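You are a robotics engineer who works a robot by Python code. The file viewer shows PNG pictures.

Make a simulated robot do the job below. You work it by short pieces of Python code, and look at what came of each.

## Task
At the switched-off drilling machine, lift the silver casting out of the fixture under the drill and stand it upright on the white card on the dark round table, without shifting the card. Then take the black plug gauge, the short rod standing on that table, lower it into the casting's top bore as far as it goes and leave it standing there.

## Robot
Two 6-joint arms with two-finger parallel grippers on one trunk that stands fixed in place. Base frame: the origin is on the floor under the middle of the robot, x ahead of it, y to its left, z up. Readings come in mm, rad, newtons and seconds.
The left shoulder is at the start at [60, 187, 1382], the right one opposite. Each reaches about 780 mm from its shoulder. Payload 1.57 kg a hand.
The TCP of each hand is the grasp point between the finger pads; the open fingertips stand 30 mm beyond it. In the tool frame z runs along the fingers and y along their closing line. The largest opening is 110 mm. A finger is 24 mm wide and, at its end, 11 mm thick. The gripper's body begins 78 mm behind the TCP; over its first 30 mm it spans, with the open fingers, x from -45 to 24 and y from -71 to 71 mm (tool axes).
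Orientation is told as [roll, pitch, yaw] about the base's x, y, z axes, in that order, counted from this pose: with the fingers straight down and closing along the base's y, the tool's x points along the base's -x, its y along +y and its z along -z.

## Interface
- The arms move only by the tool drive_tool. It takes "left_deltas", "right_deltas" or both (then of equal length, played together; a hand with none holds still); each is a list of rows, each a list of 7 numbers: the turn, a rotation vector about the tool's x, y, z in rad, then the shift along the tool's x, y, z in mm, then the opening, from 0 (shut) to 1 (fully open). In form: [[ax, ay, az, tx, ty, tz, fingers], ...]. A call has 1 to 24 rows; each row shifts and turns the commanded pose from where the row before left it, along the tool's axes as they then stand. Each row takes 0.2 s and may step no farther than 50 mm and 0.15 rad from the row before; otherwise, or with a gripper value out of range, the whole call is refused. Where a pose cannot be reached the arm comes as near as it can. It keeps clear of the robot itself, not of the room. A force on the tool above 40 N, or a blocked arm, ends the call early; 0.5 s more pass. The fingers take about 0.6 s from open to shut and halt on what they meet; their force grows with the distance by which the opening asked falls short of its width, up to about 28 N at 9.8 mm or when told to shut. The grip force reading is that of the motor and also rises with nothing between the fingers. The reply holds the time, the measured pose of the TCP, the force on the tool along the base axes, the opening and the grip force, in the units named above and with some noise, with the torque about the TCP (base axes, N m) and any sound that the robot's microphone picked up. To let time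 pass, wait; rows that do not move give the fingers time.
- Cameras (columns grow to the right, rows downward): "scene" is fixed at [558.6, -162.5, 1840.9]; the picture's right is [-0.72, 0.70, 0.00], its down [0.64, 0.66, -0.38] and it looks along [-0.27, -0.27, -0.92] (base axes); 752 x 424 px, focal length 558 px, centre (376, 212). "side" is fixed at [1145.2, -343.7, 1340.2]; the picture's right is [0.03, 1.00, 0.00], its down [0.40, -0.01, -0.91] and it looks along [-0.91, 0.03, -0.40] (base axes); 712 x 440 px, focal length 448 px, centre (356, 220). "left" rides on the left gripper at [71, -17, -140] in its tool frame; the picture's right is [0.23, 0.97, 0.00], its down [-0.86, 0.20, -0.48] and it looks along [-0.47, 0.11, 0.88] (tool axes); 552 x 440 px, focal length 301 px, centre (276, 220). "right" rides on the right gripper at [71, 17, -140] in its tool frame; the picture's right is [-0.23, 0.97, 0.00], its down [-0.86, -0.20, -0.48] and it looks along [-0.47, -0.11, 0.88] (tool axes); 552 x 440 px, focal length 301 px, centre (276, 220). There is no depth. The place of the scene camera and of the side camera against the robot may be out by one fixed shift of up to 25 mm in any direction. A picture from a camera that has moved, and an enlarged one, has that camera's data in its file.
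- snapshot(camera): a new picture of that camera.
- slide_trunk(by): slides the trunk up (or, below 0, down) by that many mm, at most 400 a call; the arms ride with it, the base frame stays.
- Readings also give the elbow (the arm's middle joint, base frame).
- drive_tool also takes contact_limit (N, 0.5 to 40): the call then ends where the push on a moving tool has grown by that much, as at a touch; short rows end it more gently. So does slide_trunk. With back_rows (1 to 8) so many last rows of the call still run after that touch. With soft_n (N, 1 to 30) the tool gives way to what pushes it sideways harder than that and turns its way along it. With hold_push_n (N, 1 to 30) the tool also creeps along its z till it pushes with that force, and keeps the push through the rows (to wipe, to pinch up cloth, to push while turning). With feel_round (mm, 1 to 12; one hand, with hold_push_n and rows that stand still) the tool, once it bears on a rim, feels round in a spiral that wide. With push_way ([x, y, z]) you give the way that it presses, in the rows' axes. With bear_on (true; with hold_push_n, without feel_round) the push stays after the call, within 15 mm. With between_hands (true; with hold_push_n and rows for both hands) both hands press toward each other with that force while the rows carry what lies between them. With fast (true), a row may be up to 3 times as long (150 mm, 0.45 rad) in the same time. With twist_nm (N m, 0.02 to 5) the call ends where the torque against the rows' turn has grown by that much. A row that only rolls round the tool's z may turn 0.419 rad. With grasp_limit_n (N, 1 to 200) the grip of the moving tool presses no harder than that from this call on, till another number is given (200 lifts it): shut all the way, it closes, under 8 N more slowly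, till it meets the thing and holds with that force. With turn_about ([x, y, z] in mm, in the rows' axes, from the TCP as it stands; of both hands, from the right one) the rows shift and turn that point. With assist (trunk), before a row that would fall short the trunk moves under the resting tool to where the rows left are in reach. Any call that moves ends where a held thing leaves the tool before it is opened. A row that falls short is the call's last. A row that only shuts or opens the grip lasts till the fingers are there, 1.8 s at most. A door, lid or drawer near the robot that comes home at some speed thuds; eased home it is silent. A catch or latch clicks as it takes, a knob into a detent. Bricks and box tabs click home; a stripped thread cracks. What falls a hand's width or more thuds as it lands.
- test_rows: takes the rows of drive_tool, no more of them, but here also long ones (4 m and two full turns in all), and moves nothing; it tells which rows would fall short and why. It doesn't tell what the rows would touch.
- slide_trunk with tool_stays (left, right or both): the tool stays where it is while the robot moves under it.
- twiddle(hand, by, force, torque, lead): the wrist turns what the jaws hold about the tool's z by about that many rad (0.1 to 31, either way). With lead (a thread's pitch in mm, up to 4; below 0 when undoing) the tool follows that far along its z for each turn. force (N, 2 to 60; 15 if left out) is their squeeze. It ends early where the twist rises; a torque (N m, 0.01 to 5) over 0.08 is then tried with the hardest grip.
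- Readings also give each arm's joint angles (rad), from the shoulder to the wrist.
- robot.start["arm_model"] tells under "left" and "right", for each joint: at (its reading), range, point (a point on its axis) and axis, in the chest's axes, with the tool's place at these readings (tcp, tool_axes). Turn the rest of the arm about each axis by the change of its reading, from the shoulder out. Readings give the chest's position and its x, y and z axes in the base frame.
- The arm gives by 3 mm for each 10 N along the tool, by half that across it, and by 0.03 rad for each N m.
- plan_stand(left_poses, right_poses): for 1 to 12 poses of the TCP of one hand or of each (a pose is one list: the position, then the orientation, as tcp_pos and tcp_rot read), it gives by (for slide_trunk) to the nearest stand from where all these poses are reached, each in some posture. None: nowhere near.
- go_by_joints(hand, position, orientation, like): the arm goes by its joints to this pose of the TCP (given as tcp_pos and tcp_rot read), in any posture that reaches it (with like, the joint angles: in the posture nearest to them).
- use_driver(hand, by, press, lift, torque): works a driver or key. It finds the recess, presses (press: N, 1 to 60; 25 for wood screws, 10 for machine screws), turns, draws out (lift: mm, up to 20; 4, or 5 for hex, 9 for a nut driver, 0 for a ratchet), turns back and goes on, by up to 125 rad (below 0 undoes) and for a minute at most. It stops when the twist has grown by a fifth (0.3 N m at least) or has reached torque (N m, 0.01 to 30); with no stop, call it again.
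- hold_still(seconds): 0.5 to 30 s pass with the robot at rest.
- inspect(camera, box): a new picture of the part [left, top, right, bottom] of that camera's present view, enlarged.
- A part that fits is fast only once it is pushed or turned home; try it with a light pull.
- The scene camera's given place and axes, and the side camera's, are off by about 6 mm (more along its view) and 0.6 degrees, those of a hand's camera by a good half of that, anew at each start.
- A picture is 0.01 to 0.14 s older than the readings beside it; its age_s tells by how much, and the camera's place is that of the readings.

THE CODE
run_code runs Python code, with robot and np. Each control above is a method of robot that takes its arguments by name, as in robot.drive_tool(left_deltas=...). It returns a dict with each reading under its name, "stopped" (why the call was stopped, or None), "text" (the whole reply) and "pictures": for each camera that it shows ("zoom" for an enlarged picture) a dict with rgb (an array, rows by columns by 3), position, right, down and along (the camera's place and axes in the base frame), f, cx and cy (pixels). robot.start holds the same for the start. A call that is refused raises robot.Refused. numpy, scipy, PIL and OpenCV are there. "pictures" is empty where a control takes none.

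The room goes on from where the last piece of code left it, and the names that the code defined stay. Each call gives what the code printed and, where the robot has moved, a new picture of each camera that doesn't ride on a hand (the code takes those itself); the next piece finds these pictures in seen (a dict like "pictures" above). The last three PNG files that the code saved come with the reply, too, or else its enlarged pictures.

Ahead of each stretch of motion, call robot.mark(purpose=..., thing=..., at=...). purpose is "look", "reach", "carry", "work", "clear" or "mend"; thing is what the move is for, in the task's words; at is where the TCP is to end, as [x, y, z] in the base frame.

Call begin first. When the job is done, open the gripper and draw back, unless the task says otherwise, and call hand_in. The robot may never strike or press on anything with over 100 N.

Request:
begin()

```text
The code runs in /workdir/runs/start0.
time_s: 0.0
left_tcp_pos: [401.8, -65.9, 1294.9]
left_tcp_rot: [0.002, 0.001, -0.002]
left_force: [0.2, -0.1, 0.4]
left_ft_torque: [-0.02, 0.01, 0.0]
left_finger_gap: 109.7
left_grip_force: 0.1
left_joint angles: [-0.637, 0.559, 0.0, 1.419, 0.0, 1.162, 0.635]
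left_elbow: [207.1, 83.5, 1605.4]
right_tcp_pos: [141.4, -433.2, 1246.5]
right_tcp_rot: [0.003, 0.001, 0.0]
right_force: [0.5, 0.2, -0.2]
right_ft_torque: [0.0, -0.01, 0.02]
right_finger_gap: 110.0
right_grip_force: 0.0
right_joint angles: [1.25, 0.131, 0.0, 2.314, 0.0, 0.698, -1.25]
right_elbow: [82.6, -253.2, 1659.5]
trunk travel left (down, up): [-910.0, 80.0]
chest position: [1.1, -1.3, 1381.7]
chest axes: [[1.0, 0.0, -0.0004], [0.0, 1.0, 0.0014], [0.0004, -0.0014, 1.0]]
at 0 s; pictures: scene, side
```

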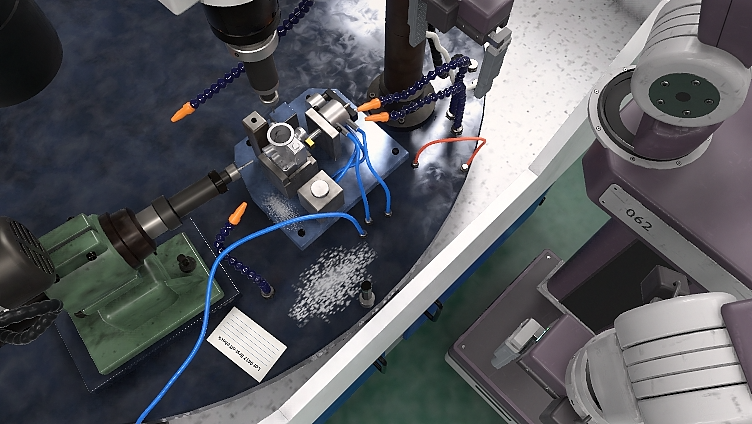

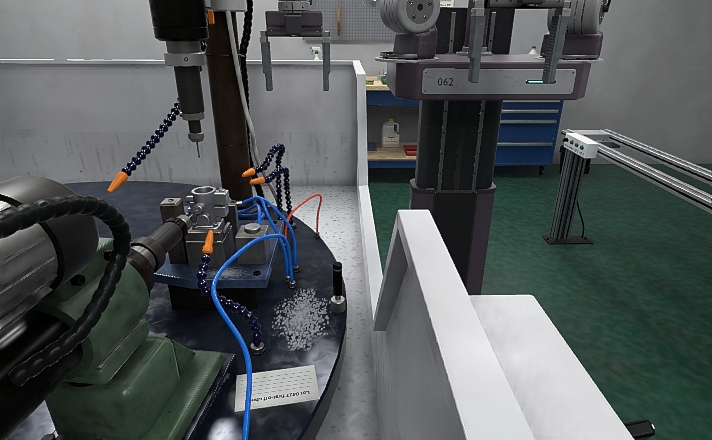

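```python
from PIL import Image
import json
print(robot.start.keys())
print(robot.start['arm_model'])
for k,v in robot.start['pictures'].items():
    print(k,{a:b for a,b in v.items() if a!='rgb'})
def save(p,name): Image.fromarray(np.asarray(p['rgb']).astype(np.uint8)).save(name)
def insp(cam,box,name):
    r=robot.inspect(camera=cam,box=box); p=r['pictures']['zoom']; save(p,name); print(name,p['rgb'].shape,{a:b for a,b in p.items() if a!='rgb'}); return p
z1=insp('scene',[230,80,380,220],'z1.png')
z2=insp('side',[140,140,290,290],'z2.png')
```

```text
dict_keys(['stopped', 'text', 'time_s', 'left_tcp_pos', 'left_tcp_rot', 'left_force', 'left_ft_torque', 'left_finger_gap', 'left_grip_force', 'left_joint angles', 'left_elbow', 'right_tcp_pos', 'right_tcp_rot', 'right_force', 'right_ft_torque', 'right_finger_gap', 'right_grip_force', 'right_joint angles', 'right_elbow', 'trunk travel left (down, up)', 'chest position', 'chest axes', 'pictures', 'arm_model'])
{'left': {'at': [-0.63617, 0.55868, 0.0, 1.41983, 0.00035, 1.16274, 0.636], 'range': [[-2.25147, 2.25147], [-0.31416, 2.70526], [0.0, 0.0], [0.03491, 2.56563], [-2.86234, 2.86234], [-0.95993, 2.00713], [-3.00197, 3.00197]], 'point': [[59.5, 189.1, -99.9], [59.4, 189.2, 0.1], [96.0, 162.3, 72.8], [204.0, 82.7, 224.8], [274.0, 31.0, 223.7], [400.2, -62.3, 156.1], [400.2, -62.4, 86.1]], 'axis': [[-0.0004, 0.0014, 1.0], [0.5941, 0.8044, -0.0009], [0.0, 0.0, 0.0], [0.5941, 0.8044, -0.0009], [-0.7386, 0.546, 0.3955], [0.594, 0.8044, -0.0011], [-0.0005, 0.0018, 1.0]], 'slides': [False, False, False, False, False, False, False], 'tcp': [400.3, -62.7, -86.9], 'tool_axes': [[-1.0, 0.0001, -0.0005], [0.0001, 1.0, -0.0018], [0.0005, -0.0018, -1.0]]}, 'right': {'at': [1.24931, 0.13003, 0.0, 2.31361, -0.00035, 0.69778, -1.24896],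 'range': [[-2.25147, 2.25147], [-0.31416, 2.70526], [0.0, 0.0], [0.03491, 2.56563], [-2.86234, 2.86234], [-0.95993, 2.00713], [-3.00197, 3.00197]], 'point': [[59.5, -185.6, -99.4], [59.4, -185.5, 0.6], [62.9, -195.9, 85.6], [81.5, -251.7, 279.6], [105.9, -325.1, 239.6], [140.7, -429.4, 108.8], [140.7, -429.5, 38.8]], 'axis': [[0.0004, -0.0014, -1.0], [0.9488, 0.316, 0.0], [0.0, 0.0, 0.0], [0.9488, 0.316, 0.0], [0.2034, -0.6107, -0.7653], [0.9487, 0.3162, -0.0003], [0.0003, -0.0016, -1.0]], 'slides': [False, False, False, False, False, False, False], 'tcp': [140.8, -429.8, -134.2], 'tool_axes': [[-1.0, 0.0, -0.0003], [0.0, 1.0, -0.0016], [0.0003, -0.0016, -1.0]]}}
scene {'position': array([ 558.6, -162.5, 1840.9]), 'right': array([-0.7178,  0.6963,  0.    ]), 'down': array([ 0.6432,  0.6631, -0.3828]), 'along': array([-0.2665, -0.2748, -0.9238]), 'f': 557.7, 'cx': 376.0, 'cy': 212.0, 'age_s': 0.024}
right {'position': array([  69. , -416.8, 1386.9]), 'right': array([2.273e-01, 9.738e-01, 6.000e-04]), 'down': array([ 0.8552, -0.1999,  0.4781]), 'along': array([ 0.4658, -0.1082, -0.8782]), 'f': 301.0, 'cx': 276.0, 'cy': 220.0, 'age_s': 0.033}
left {'position': array([ 329.8,  -83.3, 1433.4]), 'right': array([-0.2277,  0.9738,  0.0012]), 'down': array([0.855 , 0.1994, 0.4788]), 'along': array([ 0.466 ,  0.11  , -0.8779]), 'f': 301.0, 'cx': 276.0, 'cy': 220.0, 'age_s': 0.029}
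side {'position': array([1145.2, -343.7, 1340.2]), 'right': array([0.0276, 0.9996, 0.    ]), 'down': array([ 0.4044, -0.0112, -0.9145]), 'along': array([-0.9142,  0.0252, -0.4046]), 'f': 448.0, 'cx': 356.0, 'cy': 220.0, 'age_s': 0.038}
z1.png (424, 752, 3) {'position': array([ 558.6, -162.5, 1840.9]), 'right': array([-0.7178,  0.6963,  0.    ]), 'down': array([ 0.6432,  0.6631, -0.3828]), 'along': array([-0.2665, -0.2748, -0.9238]), 'f': 1689.0, 'cx': 591.0, 'cy': 399.8, 'age_s': 0.024}
z2.png (440, 712, 3) {'position': array([1145.2, -343.7, 1340.2]), 'right': array([0.0276, 0.9996, 0.    ]), 'down': array([ 0.4044, -0.0112, -0.9145]), 'along': array([-0.9142,  0.0252, -0.4046]), 'f': 1314.0, 'cx': 769.6, 'cy': 234.7, 'age_s': 0.038}
at 0 s; pictures: z1.png, z2.png
```

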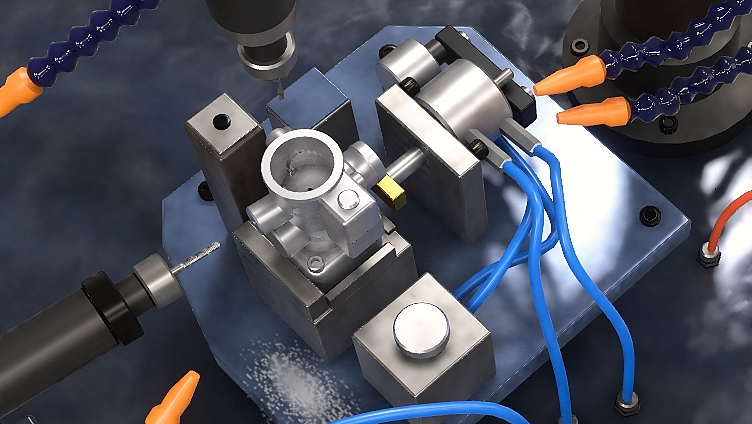

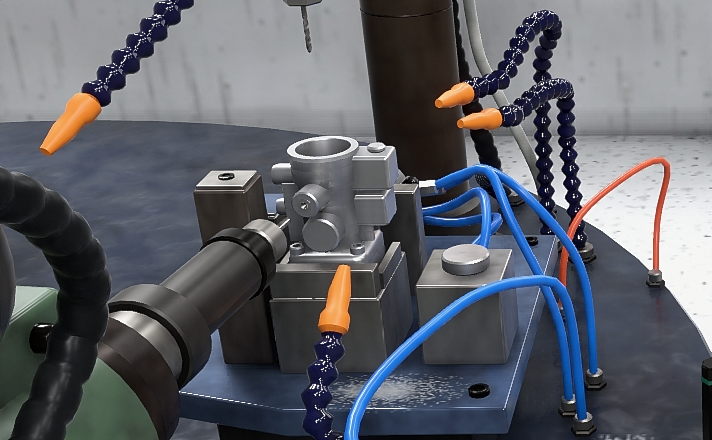

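```python
z3=insp('scene',[245,105,325,185],'z3.png')
z4=insp('side',[170,175,250,255],'z4.png')
r=robot.snapshot(camera='right'); pr0=r['pictures']['right']; 
r=robot.snapshot(camera='left'); pl0=r['pictures']['left']
Image.fromarray(np.hstack([pl0['rgb'],pr0['rgb']]).astype(np.uint8)).save('h.png')
```

```text
z3.png (424, 752, 3) {'position': array([ 558.6, -162.5, 1840.9]), 'right': array([-0.7178,  0.6963,  0.    ]), 'down': array([ 0.6432,  0.6631, -0.3828]), 'along': array([-0.2665, -0.2748, -0.9238]), 'f': 2955.8, 'cx': 858.3, 'cy': 567.1, 'age_s': 0.024}
z4.png (440, 712, 3) {'position': array([1145.2, -343.7, 1340.2]), 'right': array([0.0276, 0.9996, 0.    ]), 'down': array([ 0.4044, -0.0112, -0.9145]), 'along': array([-0.9142,  0.0252, -0.4046]), 'f': 2463.8, 'cx': 1159.0, 'cy': 247.5, 'age_s': 0.038}
at 0 s; pictures: z3.png, z4.png, h.png
```

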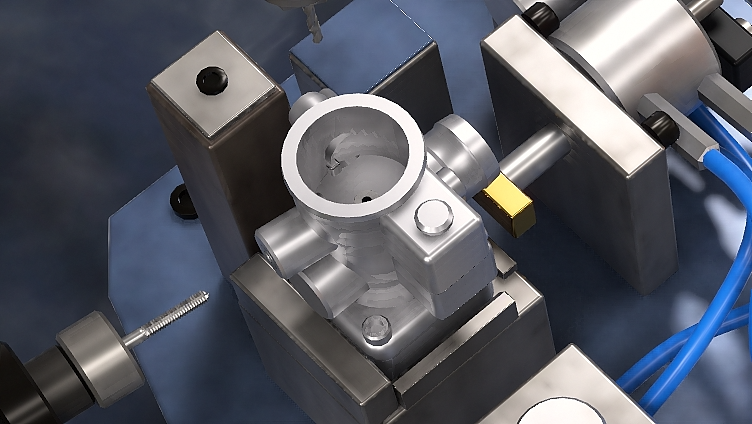

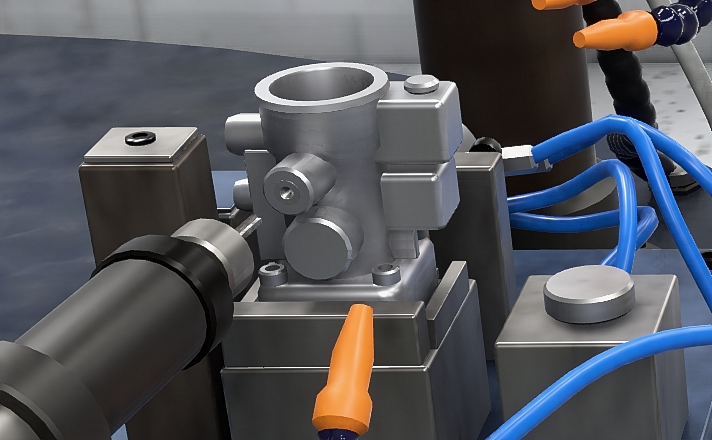

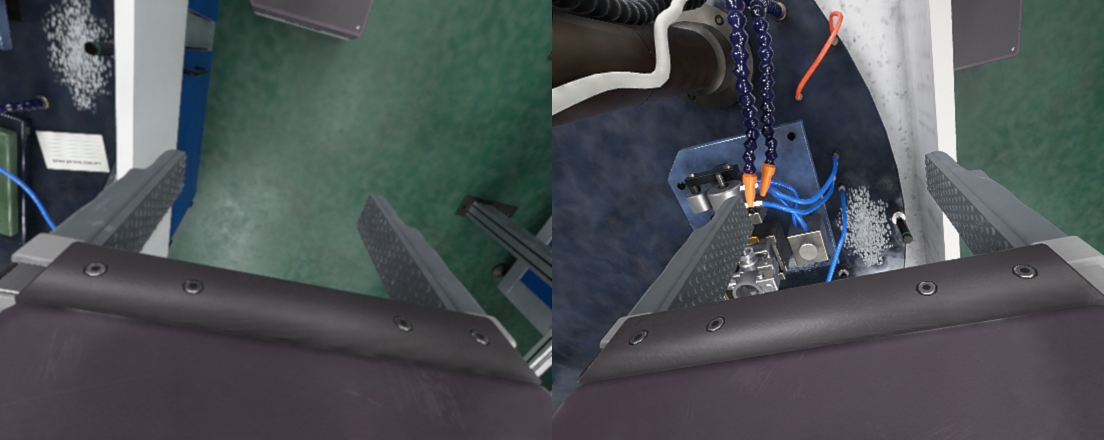

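```python
z5=insp('scene',[330,260,410,320],'z5.png')
z6=insp('side',[300,250,380,325],'z6.png')
z7=insp('right',[320,190,390,260],'z7.png')
```

```text
z5.png (424, 752, 3) {'position': array([ 558.6, -162.5, 1840.9]), 'right': array([-0.7178,  0.6963,  0.    ]), 'down': array([ 0.6432,  0.6631, -0.3828]), 'along': array([-0.2665, -0.2748, -0.9238]), 'f': 3941.0, 'cx': 418.4, 'cy': -339.2, 'age_s': 0.024}
z6.png (440, 712, 3) {'position': array([1145.2, -343.7, 1340.2]), 'right': array([0.0276, 0.9996, 0.    ]), 'down': array([ 0.4044, -0.0112, -0.9145]), 'along': array([-0.9142,  0.0252, -0.4046]), 'f': 2628.0, 'cx': 449.9, 'cy': -176.0, 'age_s': 0.038}
z7.png (440, 552, 3) {'position': array([  69. , -416.8, 1386.9]), 'right': array([2.273e-01, 9.738e-01, 6.000e-04]), 'down': array([ 0.8552, -0.1999,  0.4781]), 'along': array([ 0.4658, -0.1082, -0.8782]), 'f': 1892.0, 'cx': -220.6, 'cy': 188.6, 'age_s': 0.033}
at 0 s; pictures: z5.png, z6.png, z7.png
```

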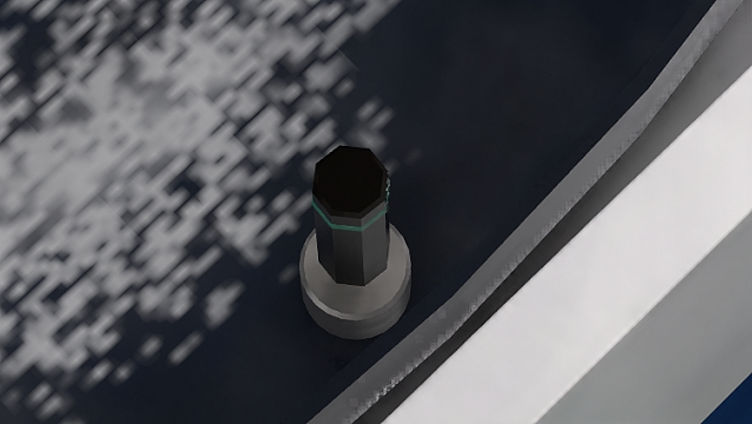

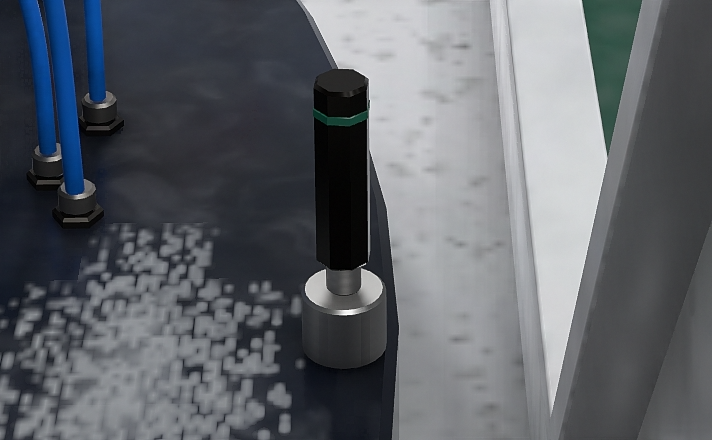

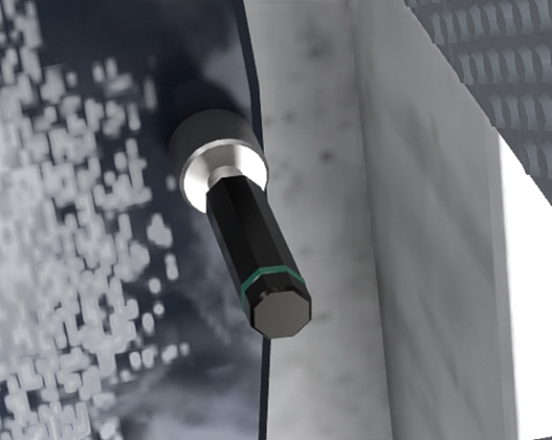

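```python
z8=insp('scene',[180,290,320,400],'z8.png')
z9=insp('side',[210,340,350,430],'z9.png')
z10=insp('right',[130,190,290,310],'z10.png')
```

```text
z8.png (424, 752, 3) {'position': array([ 558.6, -162.5, 1840.9]), 'right': array([-0.7178,  0.6963,  0.    ]), 'down': array([ 0.6432,  0.6631, -0.3828]), 'along': array([-0.2665, -0.2748, -0.9238]), 'f': 2149.6, 'cx': 861.7, 'cy': -300.7, 'age_s': 0.024}
z9.png (440, 712, 3) {'position': array([1145.2, -343.7, 1340.2]), 'right': array([0.0276, 0.9996, 0.    ]), 'down': array([ 0.4044, -0.0112, -0.9145]), 'along': array([-0.9142,  0.0252, -0.4046]), 'f': 2190.0, 'cx': 727.6, 'cy': -586.7, 'age_s': 0.038}
z10.png (440, 552, 3) {'position': array([  69. , -416.8, 1386.9]), 'right': array([2.273e-01, 9.738e-01, 6.000e-04]), 'down': array([ 0.8552, -0.1999,  0.4781]), 'along': array([ 0.4658, -0.1082, -0.8782]), 'f': 1038.4, 'cx': 503.7, 'cy': 116.5, 'age_s': 0.033}
at 0 s; pictures: z8.png, z9.png, z10.png
```

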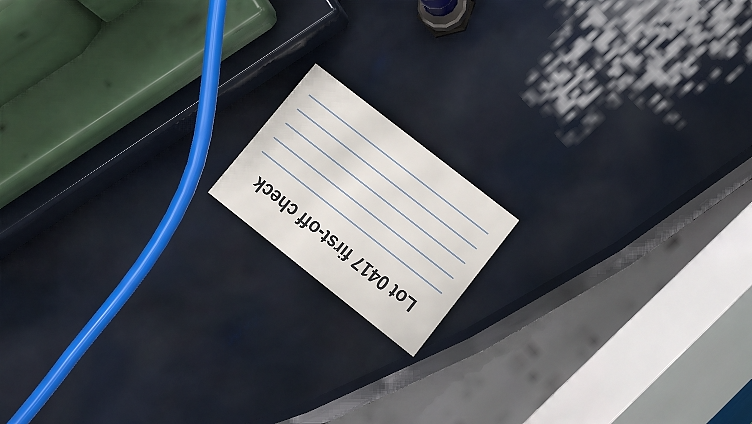

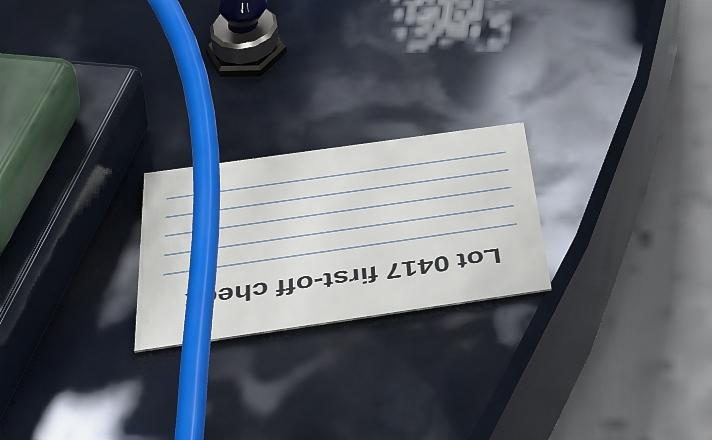

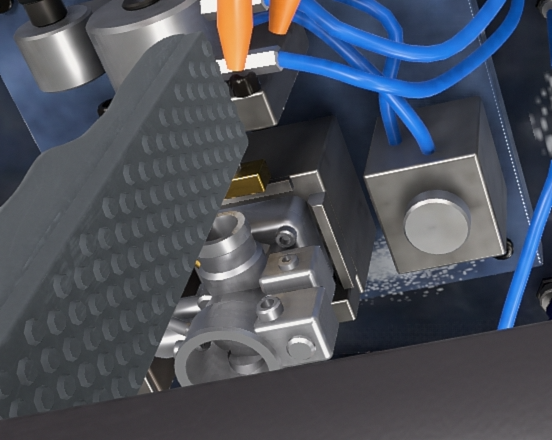

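```python
np.set_printoptions(precision=1,suppress=True,linewidth=160)
def ray(p,u,v):
    d=np.array(p['along'])+np.array(p['right'])*(u-p['cx'])/p['f']+np.array(p['down'])*(v-p['cy'])/p['f']
    return np.array(p['position'],float),d/np.linalg.norm(d)
def tri(*obs):
    A=np.zeros((3,3));b=np.zeros(3);rs=[]
    for p,u,v in obs:
        o,d=ray(p,u,v);M=np.eye(3)-np.outer(d,d);A+=M;b+=M@o;rs.append((o,d))
    x=np.linalg.solve(A,b)
    return x,np.array([np.linalg.norm(np.cross(x-o,d)) for o,d in rs])
def onz(p,u,v,z):
    o,d=ray(p,u,v);return o+d*(z-o[2])/d[2]
def proj(p,x):
    d=np.array(x,float)-p['position'];a=d@p['along']
    return np.stack([p['cx']+p['f']*(d@p['right'])/a,p['cy']+p['f']*(d@p['down'])/a],-1)
sc=robot.start['pictures']['scene'];sd=robot.start['pictures']['side']
pts={
'bore top':[(z3,353,155),(z4,322,85)],
'bore top3':[(z3,353,155),(z4,322,85),(z10,225,375)],
'plug top':[(z3,434,215),(z4,422,80),(z10,301,349)],
'button':[(z1,421,327),(z4,589,285),(z10,437,226)],
'gauge top':[(z5,350,180),(z6,341,81),(z7,281,313)],
'gauge top 2':[(z5,350,180),(z6,341,81)],
'gauge head top':[(z5,356,268),(z6,344,290),(z7,224,177)],
'card a':[(z8,316,64),(z9,144,173)],
'card b':[(z8,519,220),(z9,524,123)],
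'card c':[(z8,414,356),(z9,551,289)],
'card d':[(z8,208,192),(z9,135,350)],
'drill tip':[(z3,318,42),(z2,309,52)],
'h drill tip':[(z3,207,295),(z4,262,217)],
'post screw':[(z3,212,79),(z4,141,136)],
'screw flange':[(z3,376,328),(z4,385,268)],
'nozzle1':[(z1,535,89),(z2,437,104),(z10,235,68)],
'nozzle2':[(z1,558,118),(z2,459,124),(z10,278,32)],
'nozzle3':[(z1,193,374),(z2,344,267)],
'nozzle4':[(sc,172,120),(z2,46,152)],
}
for k,o in pts.items(): print(k,*tri(*o))
```

```text
bore top [ 346.5 -605.9 1050.2] [1.5 1.5]
bore top3 [ 345.6 -605.7 1048.8] [0.8 2.6 2. ]
plug top [ 341.  -571.8 1048. ] [0.9 3.8 4.1]
button [ 344.1 -519.5  971.1] [1.9 5.4 6.5]
gauge top [ 395.2 -350.4  916.7] [ 3.1  8.2 10. ]
gauge top 2 [ 397.7 -355.1  917.6] [3.5 3.5]
gauge head top [ 394.9 -350.   834.6] [ 4.   9.  10.2]
card a [ 584.3 -516.2  820.7] [3.7 3.7]
card b [ 562.  -392.9  818.7] [3.9 3.9]
card c [ 636.2 -380.   819.4] [4.2 4.2]
card d [ 658.6 -503.1  821.9] [3.4 3.4]
drill tip [ 346.5 -606.1 1113.5] [1.5 1.5]
h drill tip [ 405.1 -612.3 1026.5] [1.2 1.2]
post screw [ 356.9 -665.8 1036.3] [1.4 1.4]
screw flange [ 366.7 -586.2  990.3] [2.3 2.3]
nozzle1 [ 215.4 -559.3 1034.1] [1.8 4.6 5. ]
nozzle2 [ 211.6 -544.8 1017. ] [2.1 5.3 5.6]
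nozzle3 [ 462.9 -565.5 1020.5] [1.6 1.6]
nozzle4 [ 462.9 -718.4 1092.2] [0.1 0.1]
at 0 s; pictures: none, as the robot has not moved
```

```python
z11=insp('left',[20,110,130,190],'z11.png')
z12=insp('left',[20,20,140,120],'z12.png')
z13=insp('right',[200,0,320,150],'z13.png')
```

```text
z11.png (440, 552, 3) {'position': array([ 329.8,  -83.3, 1433.4]), 'right': array([-0.2,  1. ,  0. ]), 'down': array([0.9, 0.2, 0.5]), 'along': array([ 0.5,  0.1, -0.9]), 'f': 1510.5, 'cx': 1284.7, 'cy': 571.3, 'age_s': 0.029}
z12.png (440, 552, 3) {'position': array([ 329.8,  -83.3, 1433.4]), 'right': array([-0.2,  1. ,  0. ]), 'down': array([0.9, 0.2, 0.5]), 'along': array([ 0.5,  0.1, -0.9]), 'f': 1324.4, 'cx': 1138.4, 'cy': 880.0, 'age_s': 0.029}
z13.png (440, 552, 3) {'position': array([  69. , -416.8, 1386.9]), 'right': array([0.2, 1. , 0. ]), 'down': array([ 0.9, -0.2,  0.5]), 'along': array([ 0.5, -0.1, -0.9]), 'f': 882.9, 'cx': 322.9, 'cy': 645.3, 'age_s': 0.033}
at 0 s; pictures: z11.png, z12.png, z13.png
```

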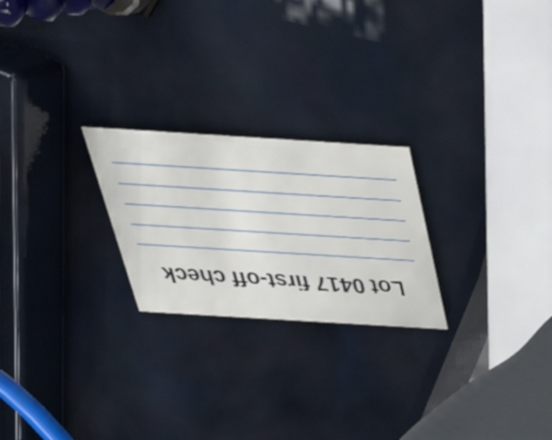

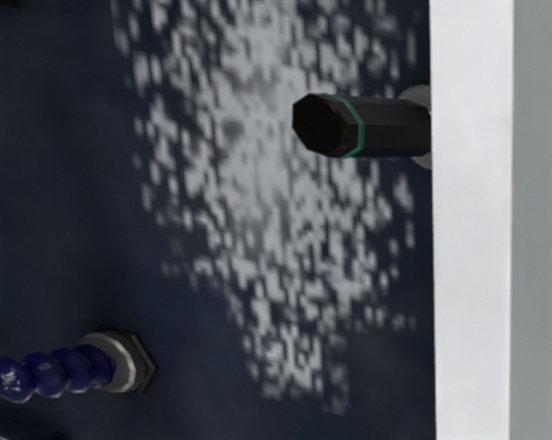

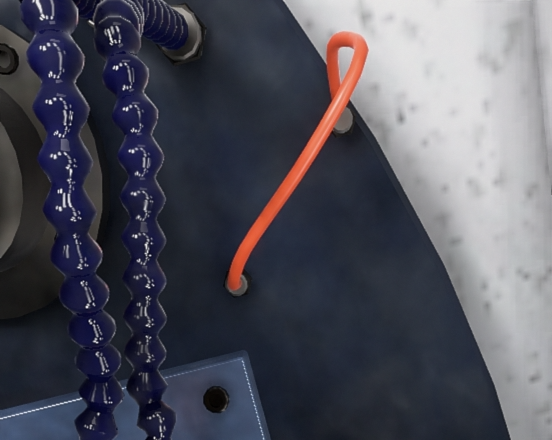

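```python
z14=insp('scene',[340,120,500,250],'z14.png')
z15=insp('side',[230,185,350,300],'z15.png')
z16=insp('right',[220,120,340,290],'z16.png')
```

```text
z14.png (424, 752, 3) {'position': array([ 558.6, -162.5, 1840.9]), 'right': array([-0.7,  0.7,  0. ]), 'down': array([ 0.6,  0.7, -0.4]), 'along': array([-0.3, -0.3, -0.9]), 'f': 1818.9, 'cx': 232.5, 'cy': 300.1, 'age_s': 0.024}
z15.png (440, 712, 3) {'position': array([1145.2, -343.7, 1340.2]), 'right': array([0., 1., 0.]), 'down': array([ 0.4, -0. , -0.9]), 'along': array([-0.9,  0. , -0.4]), 'f': 1713.9, 'cx': 608.5, 'cy': 133.9, 'age_s': 0.038}
z16.png (440, 552, 3) {'position': array([  69. , -416.8, 1386.9]), 'right': array([0.2, 1. , 0. ]), 'down': array([ 0.9, -0.2,  0.5]), 'along': array([ 0.5, -0.1, -0.9]), 'f': 779.0, 'cx': 265.6, 'cy': 258.8, 'age_s': 0.033}
at 0 s; pictures: z14.png, z15.png, z16.png
```

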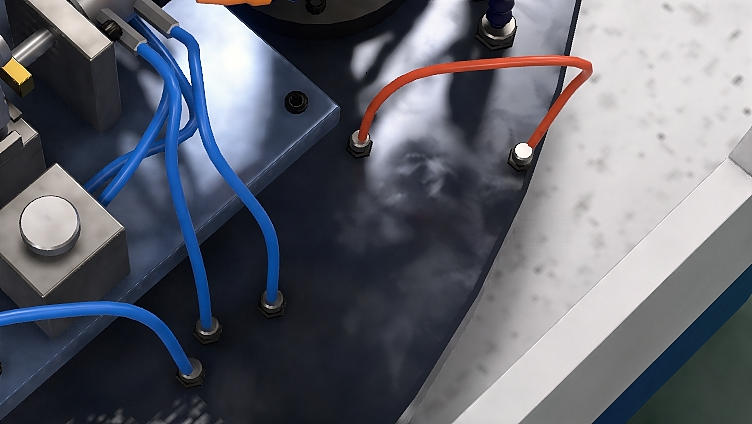

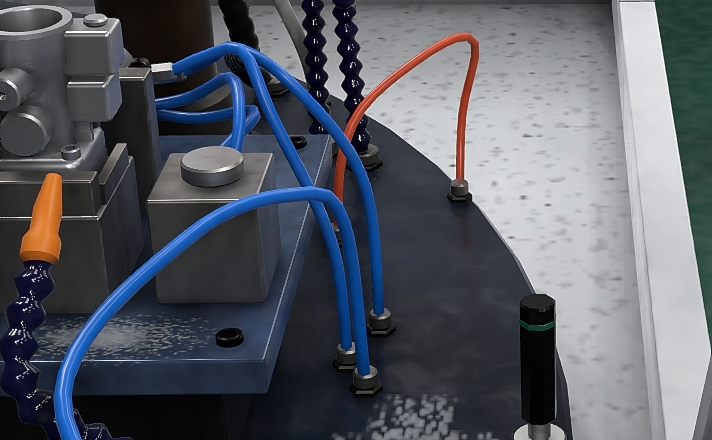

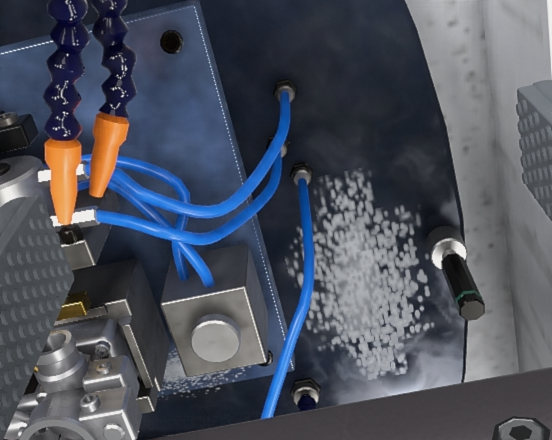

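```python
from scipy.optimize import least_squares
from scipy.spatial.transform import Rotation as Rot
for p in [sc,z1,z3,z5,z8,z14]: p['cam']='scene'
for p in [sd,z2,z4,z6,z9,z15]: p['cam']='side'
for p in [pr0,z7,z10,z13,z16]: p['cam']='right'
for p in [pl0,z11,z12]: p['cam']='left'
obs={
'bore top':[(z3,353,155),(z4,322,85),(z10,225,375)],
'plug top':[(z3,434,215),(z4,422,80),(z10,301,349)],
'button':[(z1,421,327),(z4,589,285),(z10,437,226)],
'gauge top':[(z5,350,180),(z6,341,81),(z7,281,313),(z12,318,123)],
'card a':[(z8,316,64),(z9,144,173),(z11,81,126)],
'card b':[(z8,519,220),(z9,524,123),(z11,410,147)],
'card c':[(z8,414,356),(z9,551,289),(z11,448,330)],
'card d':[(z8,208,192),(z9,135,350),(z11,140,311)],
'drill tip':[(z3,318,42),(z2,309,52)],
'post screw':[(z3,212,79),(z4,141,136)],
'screw flange':[(z3,376,328),(z4,385,268)],
'plate screw':[(z14,296,100),(z15,296,139),(z13,216,400)],
'red fit':[(z14,523,151),(z15,459,182),(z13,342,122)],
'blue fit1':[(z14,272,300),(z15,379,313),(z16,286,93)],
'blue fit3':[(z14,189,368),(z15,365,371),(z16,302,176)],
'box c1':[(z14,52,294),(z15,256,204),(z16,262,365)],
'box c2':[(z14,126,226),(z15,274,153),(z16,247,286)],
}
CAL={c:np.zeros(6) for c in ['scene','side','left','right']}
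def corr(p,cal=None):
    cal=CAL if cal is None else cal
    c=cal[p['cam']]
    B=np.stack([p['right'],p['down'],p['along']],1)
    B2=B@Rot.from_rotvec(c[3:]).as_matrix()
    q=dict(p); q['right'],q['down'],q['along']=B2.T
    q['position']=np.array(p['position'])+(c[:3] if p['cam'] in('scene','side') else B@c[:3])
    return q
def bundle(obs,extra=None):
    names=list(obs); X0=np.array([tri(*obs[k])[0] for k in names])
    def unpack(x):
        sh=x[24:27]
        cal={c:x[6*i:6*i+6].copy() for i,c in enumerate(['scene','side','left','right'])}
        cal['scene'][:3]+=sh;cal['side'][:3]+=sh
        return cal,x[27:].reshape(-1,3)
    def res(x):
        cal,X=unpack(x);r=[]
        cache={}
        for k,P in zip(names,X):
            for p,u,v in obs[k]:
                if id(p) not in cache: cache[id(p)]=corr(p,cal)
                r+=list((proj(cache[id(p)],P)-[u,v])/1.5)
        for i,(a,b) in enumerate([(4,.007),(4,.007),(2.2,.004),(2.2,.004)]):
            r+=list(x[6*i:6*i+3]/a)+list(x[6*i+3:6*i+6]/b)
        r+=list(x[24:27]/12)
        if extra: r+=list(extra(cal,dict(zip(names,X))))
        return np.array(r)
    s=least_squares(res,np.r_[np.zeros(27),X0.ravel()],x_scale='jac')
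    cal,X=unpack(s.x)
    cov=np.linalg.inv(s.jac.T@s.jac);sdv=np.sqrt(np.diag(cov))[27:].reshape(-1,3)
    for k,P,e in zip(names,X,sdv): print(k,P,'+-',e,[np.round(proj(corr(p,cal),P)-[u,v],1).tolist() for p,u,v in obs[k]])
    for c in cal: print(c,cal[c][:3],np.degrees(cal[c][3:]).round(2).tolist())
    print('cost',s.cost)
    return cal,dict(zip(names,X))
CAL,PT=bundle(obs)
```

```text
bore top [ 331.3 -597.1 1063.5] +- [2.4 2.9 3.1] [[-0.2, -0.1], [-0.8, -0.6], [1.1, -0.8]]
plug top [ 326.9 -563.9 1062.9] +- [2.3 2.8 3.1] [[1.5, -0.0], [-0.0, 1.1], [-1.0, 1.8]]
button [ 330.7 -512.5  986.6] +- [2.3 2.6 3.5] [[1.0, 0.4], [0.1, 0.2], [-0.8, 0.7]]
gauge top [ 383.  -345.9  930.5] +- [2.4 2.2 3.7] [[0.7, 0.2], [-0.3, 0.5], [-0.1, 0.8], [-0.1, -0.5]]
card a [ 566.6 -509.4  828.7] +- [3.2 2.8 4.3] [[-0.2, -1.3], [0.2, 0.1], [0.4, 0.5]]
card b [ 545.5 -384.8  828.2] +- [3.1 2.4 4.2] [[0.5, 0.1], [-0.3, 0.0], [0.0, 0.3]]
card c [ 620.1 -372.3  828.2] +- [3.4 2.5 4.2] [[-0.6, 0.3], [0.2, -0.1], [0.0, -0.5]]
card d [ 641.2 -496.5  828.6] +- [3.5 2.8 4.3] [[0.5, -0.1], [-0.1, 0.1], [-0.2, 0.3]]
drill tip [ 331.8 -596.8 1126.8] +- [2.4 3.  3. ] [[-0.2, -0.2], [0.7, 0.3]]
post screw [ 340.9 -657.4 1048.7] +- [2.5 3.2 3.3] [[0.2, 0.1], [-0.2, -0.1]]
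screw flange [ 350.9 -577.4 1002.8] +- [2.4 2.9 3.5] [[-0.5, -0.5], [0.7, 0.3]]
plate screw [ 160.7 -497.   923.6] +- [2.2 2.7 4.2] [[0.2, 0.4], [-0.5, -0.2], [0.0, -0.1]]
red fit [  51.7 -403.8  842.2] +- [2.6 2.5 5. ] [[-1.5, 0.4], [-0.1, -0.4], [0.6, -1.0]]
blue fit1 [ 231.7 -442.4  839.1] +- [2.3 2.6 4.6] [[0.6, -1.4], [1.4, 1.0], [-0.7, 1.4]]
blue fit3 [ 297.6 -445.   838.9] +- [2.4 2.6 4.5] [[1.8, -0.7], [0.4, 0.9], [-1.0, 2.0]]
box c1 [ 357.8 -486.9  976.2] +- [2.4 2.6 3.6] [[-5.4, 1.3], [-0.6, -3.2], [3.1, -6.3]]
box c2 [ 301.6 -485.8  977.5] +- [2.3 2.6 3.6] [[0.7, 1.3], [-0.1, -0.5], [-1.4, 0.3]]
scene [-8.5  7.5  6.8] [0.44, 0.22, 0.19]
side [-7.   7.8 11.7] [0.29, 0.31, -0.13]
left [0.9 0.3 0.1] [-0.1, 0.18, -0.13]
right [-1.1  0.2  0.5] [-0.01, -0.16, 0.07]
cost 34.24760265786358
at 0 s; pictures: none, as the robot has not moved
```

```python
def insp(cam,box,name=None,scale=1):
    r=robot.inspect(camera=cam,box=box); p=r['pictures']['zoom']; p['cam']=cam
    if name:
        im=Image.fromarray(np.asarray(p['rgb']).astype(np.uint8))
        if scale!=1: im=im.resize((im.width*scale,im.height*scale),Image.LANCZOS)
        im.save(name)
    return p
a1=insp('scene',[250,110,320,180],'a1.png',2)
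a2=insp('side',[175,178,245,248],'a2.png',2)
a3=insp('side',[100,0,340,200],'a3.png',2)
```

```text
at 0 s; pictures: a1.png, a2.png, a3.png
```

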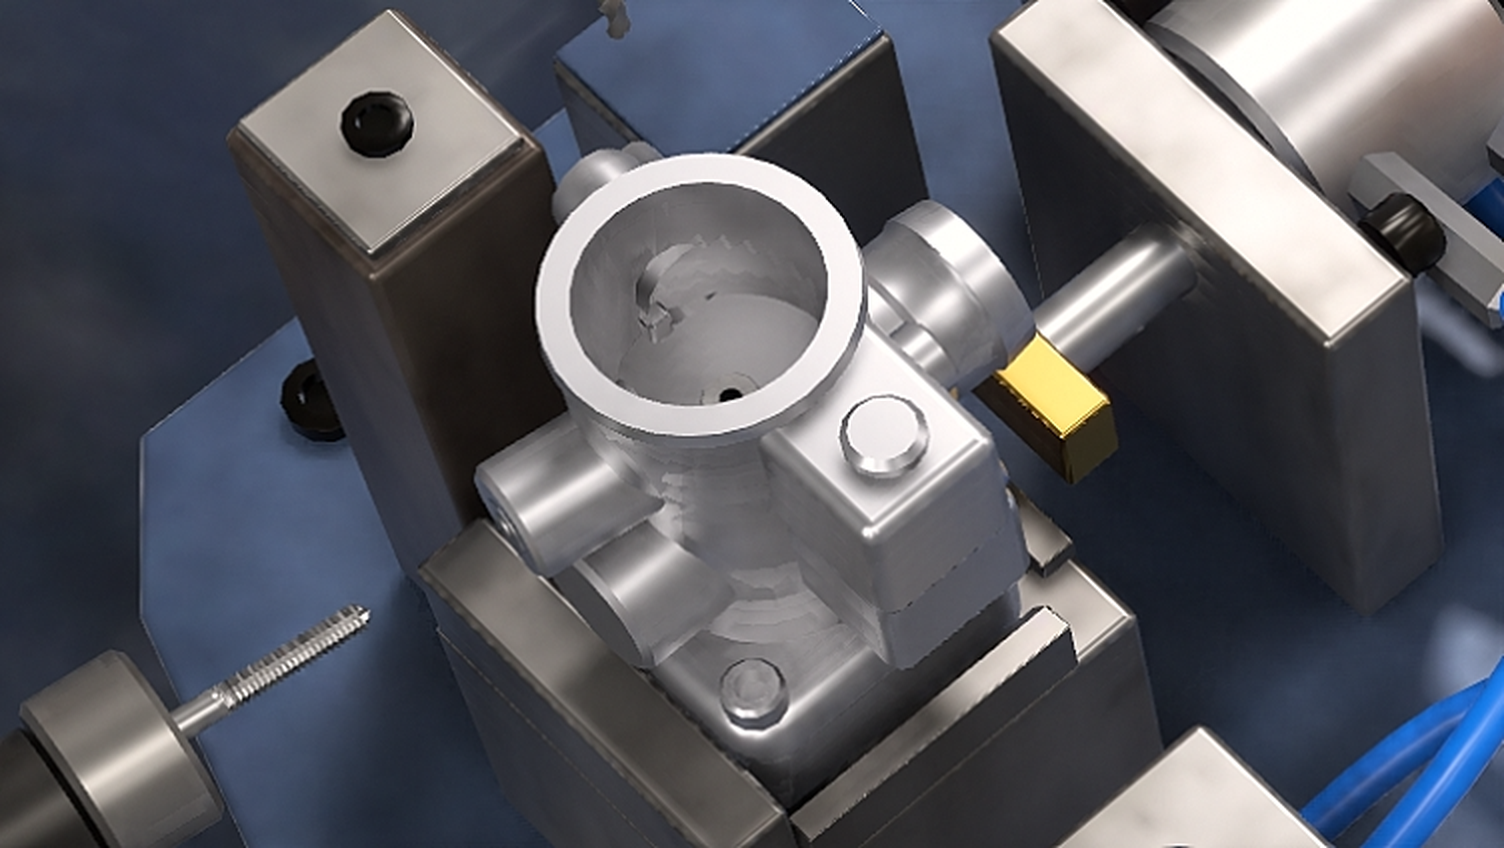

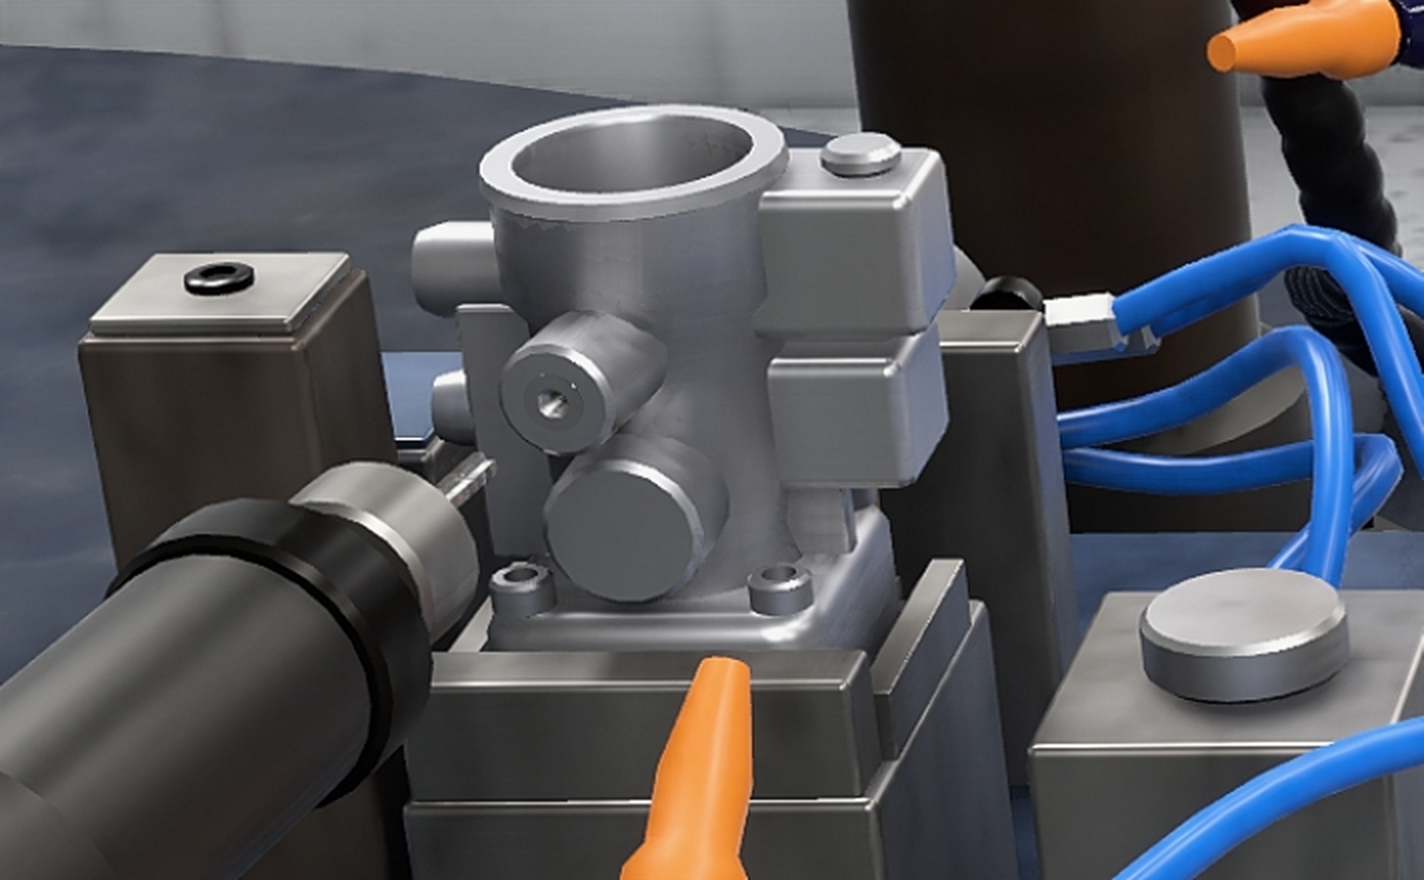

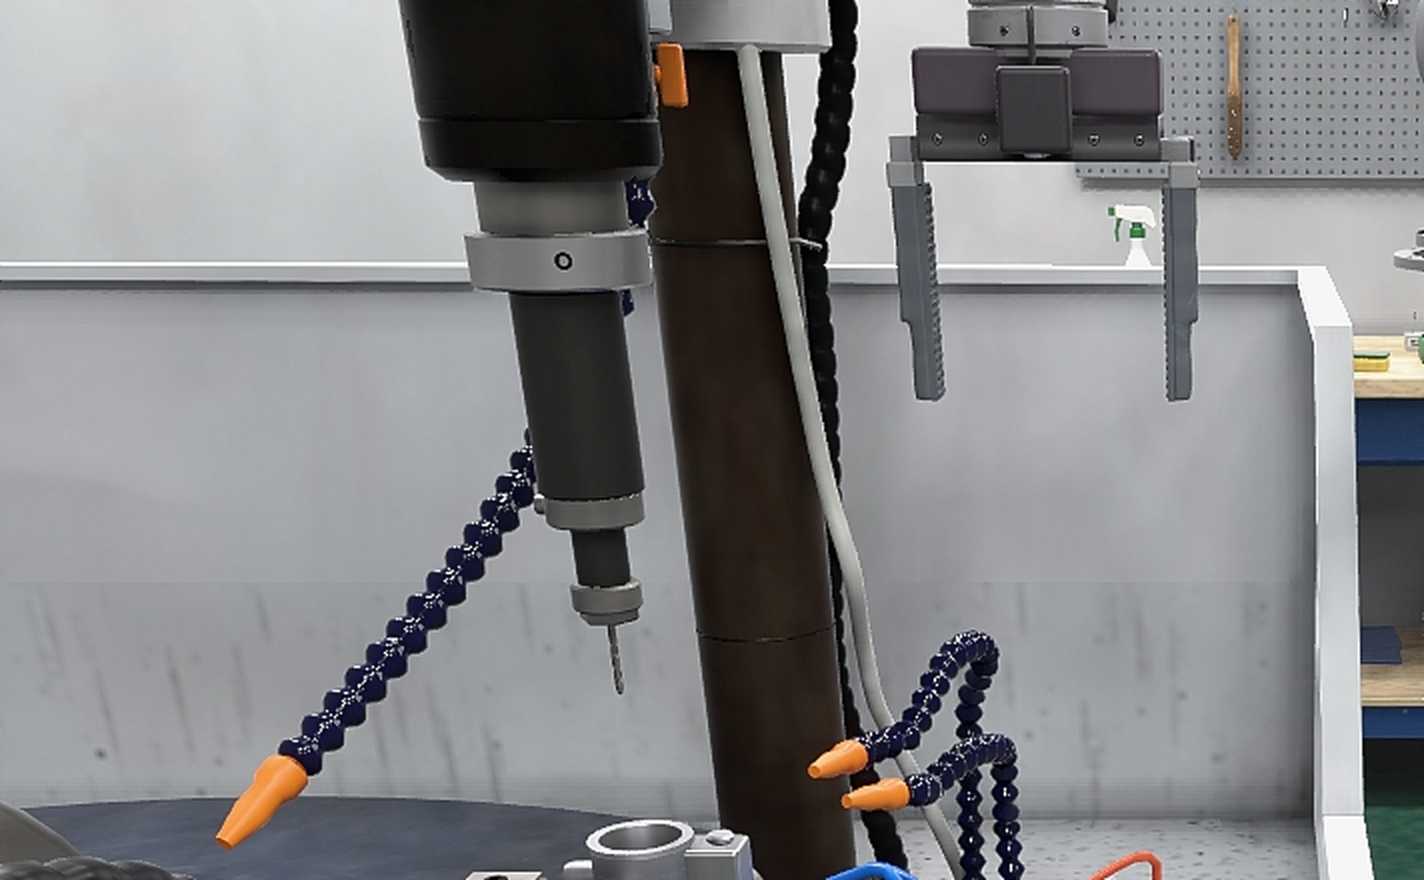

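```python
A1,A2,A3=corr(a1),corr(a2),corr(a3)
def T2(p1,p2): return tri((A1,p1[0]/2,p1[1]/2),(A2,p2[0]/2,p2[1]/2))
for k,(p1,p2) in {
'rim centre':((699,293),(634,153)),
'block top corner +x+y':((870,532),(903,197)),
'block top corner -x+y':((990,437),(940,152)),
'plug':((884,430),(861,146)),
'upper boss face':((505,522),(553,403)),
'lower boss face':((600,615),(618,538)),
'rail +x top corner (-x+y)':((785,812),(865,652)),
'rail +y top (-x+y)':((1070,625),(963,561)),
'rail +y top (+x+y)':((810,842),(893,694)),
'nest top (-x+y)':((1133,615),(985,603)),
'post corner +x+y':((372,250),(293,320)),
'post corner -x+y':((522,136),(349,254)),
'post corner +x-y':((241,124),(91,320)),
'post corner -x-y':((391,10),(155,254)),
'clamp plate +x+y':((1330,345),(1025,347)),
'clamp plate -x+y':((1410,277),(1040,311)),
'h drill tip':((368,610),(492,465)),
'screw':((753,686),(780,574)),
}.items(): print(k,*T2(p1,p2))
for nm,P,pp in [('outer',A1,[(536,305),(862,282),(708,153),(695,434)]),('inner',A1,[(570,303),(828,285),(706,182),(696,405)]),('outer',A2,[(479,166),(788,143)]),('inner',A2,[(512,165),(755,142)])]:
    print(nm,[round(float(np.linalg.norm(onz(P,u/2,v/2,1063.5)[:2]-PT['bore top'][:2])),1) for u,v in pp])
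def onx(p,u,v,x):
    o,d=ray(p,u,v);return o+d*(x-o[0])/d[0]
def ony(p,u,v,y):
    o,d=ray(p,u,v);return o+d*(y-o[1])/d[1]
print('bore floor hole',onx(A1,731/2,395/2,331.3),ony(A1,731/2,395/2,-597.1))
for k,(u,v) in {'chuck':(642,600),'collar':(644,510),'quill top':(622,295),'ring':(650,280),'housing':(660,165),'lever':(688,105),'housing top':(648,0)}.items(): print(k,onx(A3,u/2,v/2,331.5))
for k,(u,v) in {'block1 bottom':(915,333),'block2 top':(895,365),'block2 bottom':(905,486),'block1 left':(762,197)}.items(): print(k,onx(A2,u/2,v/2,340))
print('-x boss', onz(A1,925/2,203/2,1030),onz(A1,1035/2,320/2,1025))
```

```text
rim centre [ 331.4 -596.8 1063.9] [0.1 0.1]
block top corner +x+y [ 337.6 -555.9 1058.8] [0.2 0.2]
block top corner -x+y [ 316.6 -555.5 1058.5] [0.4 0.4]
plug [ 327.4 -564.1 1063.3] [0.1 0.1]
upper boss face [ 366.5 -602.4 1037.8] [0.2 0.2]
lower boss face [ 361.  -596.7 1013.3] [0.9 0.9]
rail +x top corner (-x+y) [ 358.1 -564.   993.2] [0. 0.]
rail +y top (-x+y) [ 307.4 -561.6  985.8] [0.1 0.1]
rail +y top (+x+y) [ 357.  -561.2  985.8] [0.3 0.3]
nest top (-x+y) [ 296.2 -562.   973.4] [0.2 0.2]
post corner +x+y [ 354.2 -642.9 1046.3] [0.4 0.4]
post corner -x+y [ 327.8 -642.9 1046.6] [0. 0.]
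post corner +x-y [ 354.3 -671.8 1046.4] [0.2 0.2]
post corner -x-y [ 327.6 -671.7 1046.6] [0.3 0.3]
clamp plate +x+y [ 254.7 -561.6 1001.7] [0.3 0.3]
clamp plate -x+y [ 238.8 -562.2 1001.8] [0. 0.]
h drill tip [ 388.4 -605.  1037.3] [0.5 0.5]
screw [ 350.5 -577.5 1002.9] [0. 0.]
outer [21.8, 21.7, 21.9, 21.5]
inner [17.3, 17.2, 17.3, 17.1]
outer [21.9, 22.5]
inner [17.2, 17.7]
bore floor hole [ 331.3 -596.7 1036.9] [ 331.1 -597.1 1036.2]
chuck [ 331.5 -582.9 1166.3]
collar [ 331.5 -577.3 1202.8]
quill top [ 331.5 -575.1 1284.7]
ring [ 331.5 -563.7 1290.2]
housing [ 331.5 -554.7 1331.1]
lever [ 331.5 -541.8 1351.8]
housing top [ 331.5 -552.  1386.8]
block1 bottom [ 340.  -555.8 1037.8]
block2 top [ 340.  -559.4 1032.6]
block2 bottom [ 340.  -560.1 1012.7]
block1 left [ 340.  -576.  1059.8]
-x boss [ 289.7 -605.  1030. ] [ 289.7 -582.6 1025. ]
at 0 s; pictures: none, as the robot has not moved
```

```python
a4=insp('right',[165,235,235,305],'a4.png',2)
a5=insp('side',[330,180,620,440],'a5.png',2)
im=Image.fromarray(sc['rgb'].astype(np.uint8)).resize((1504,848),Image.LANCZOS); im.save('a6.png')
```

```text
at 0 s; pictures: a4.png, a5.png, a6.png
```

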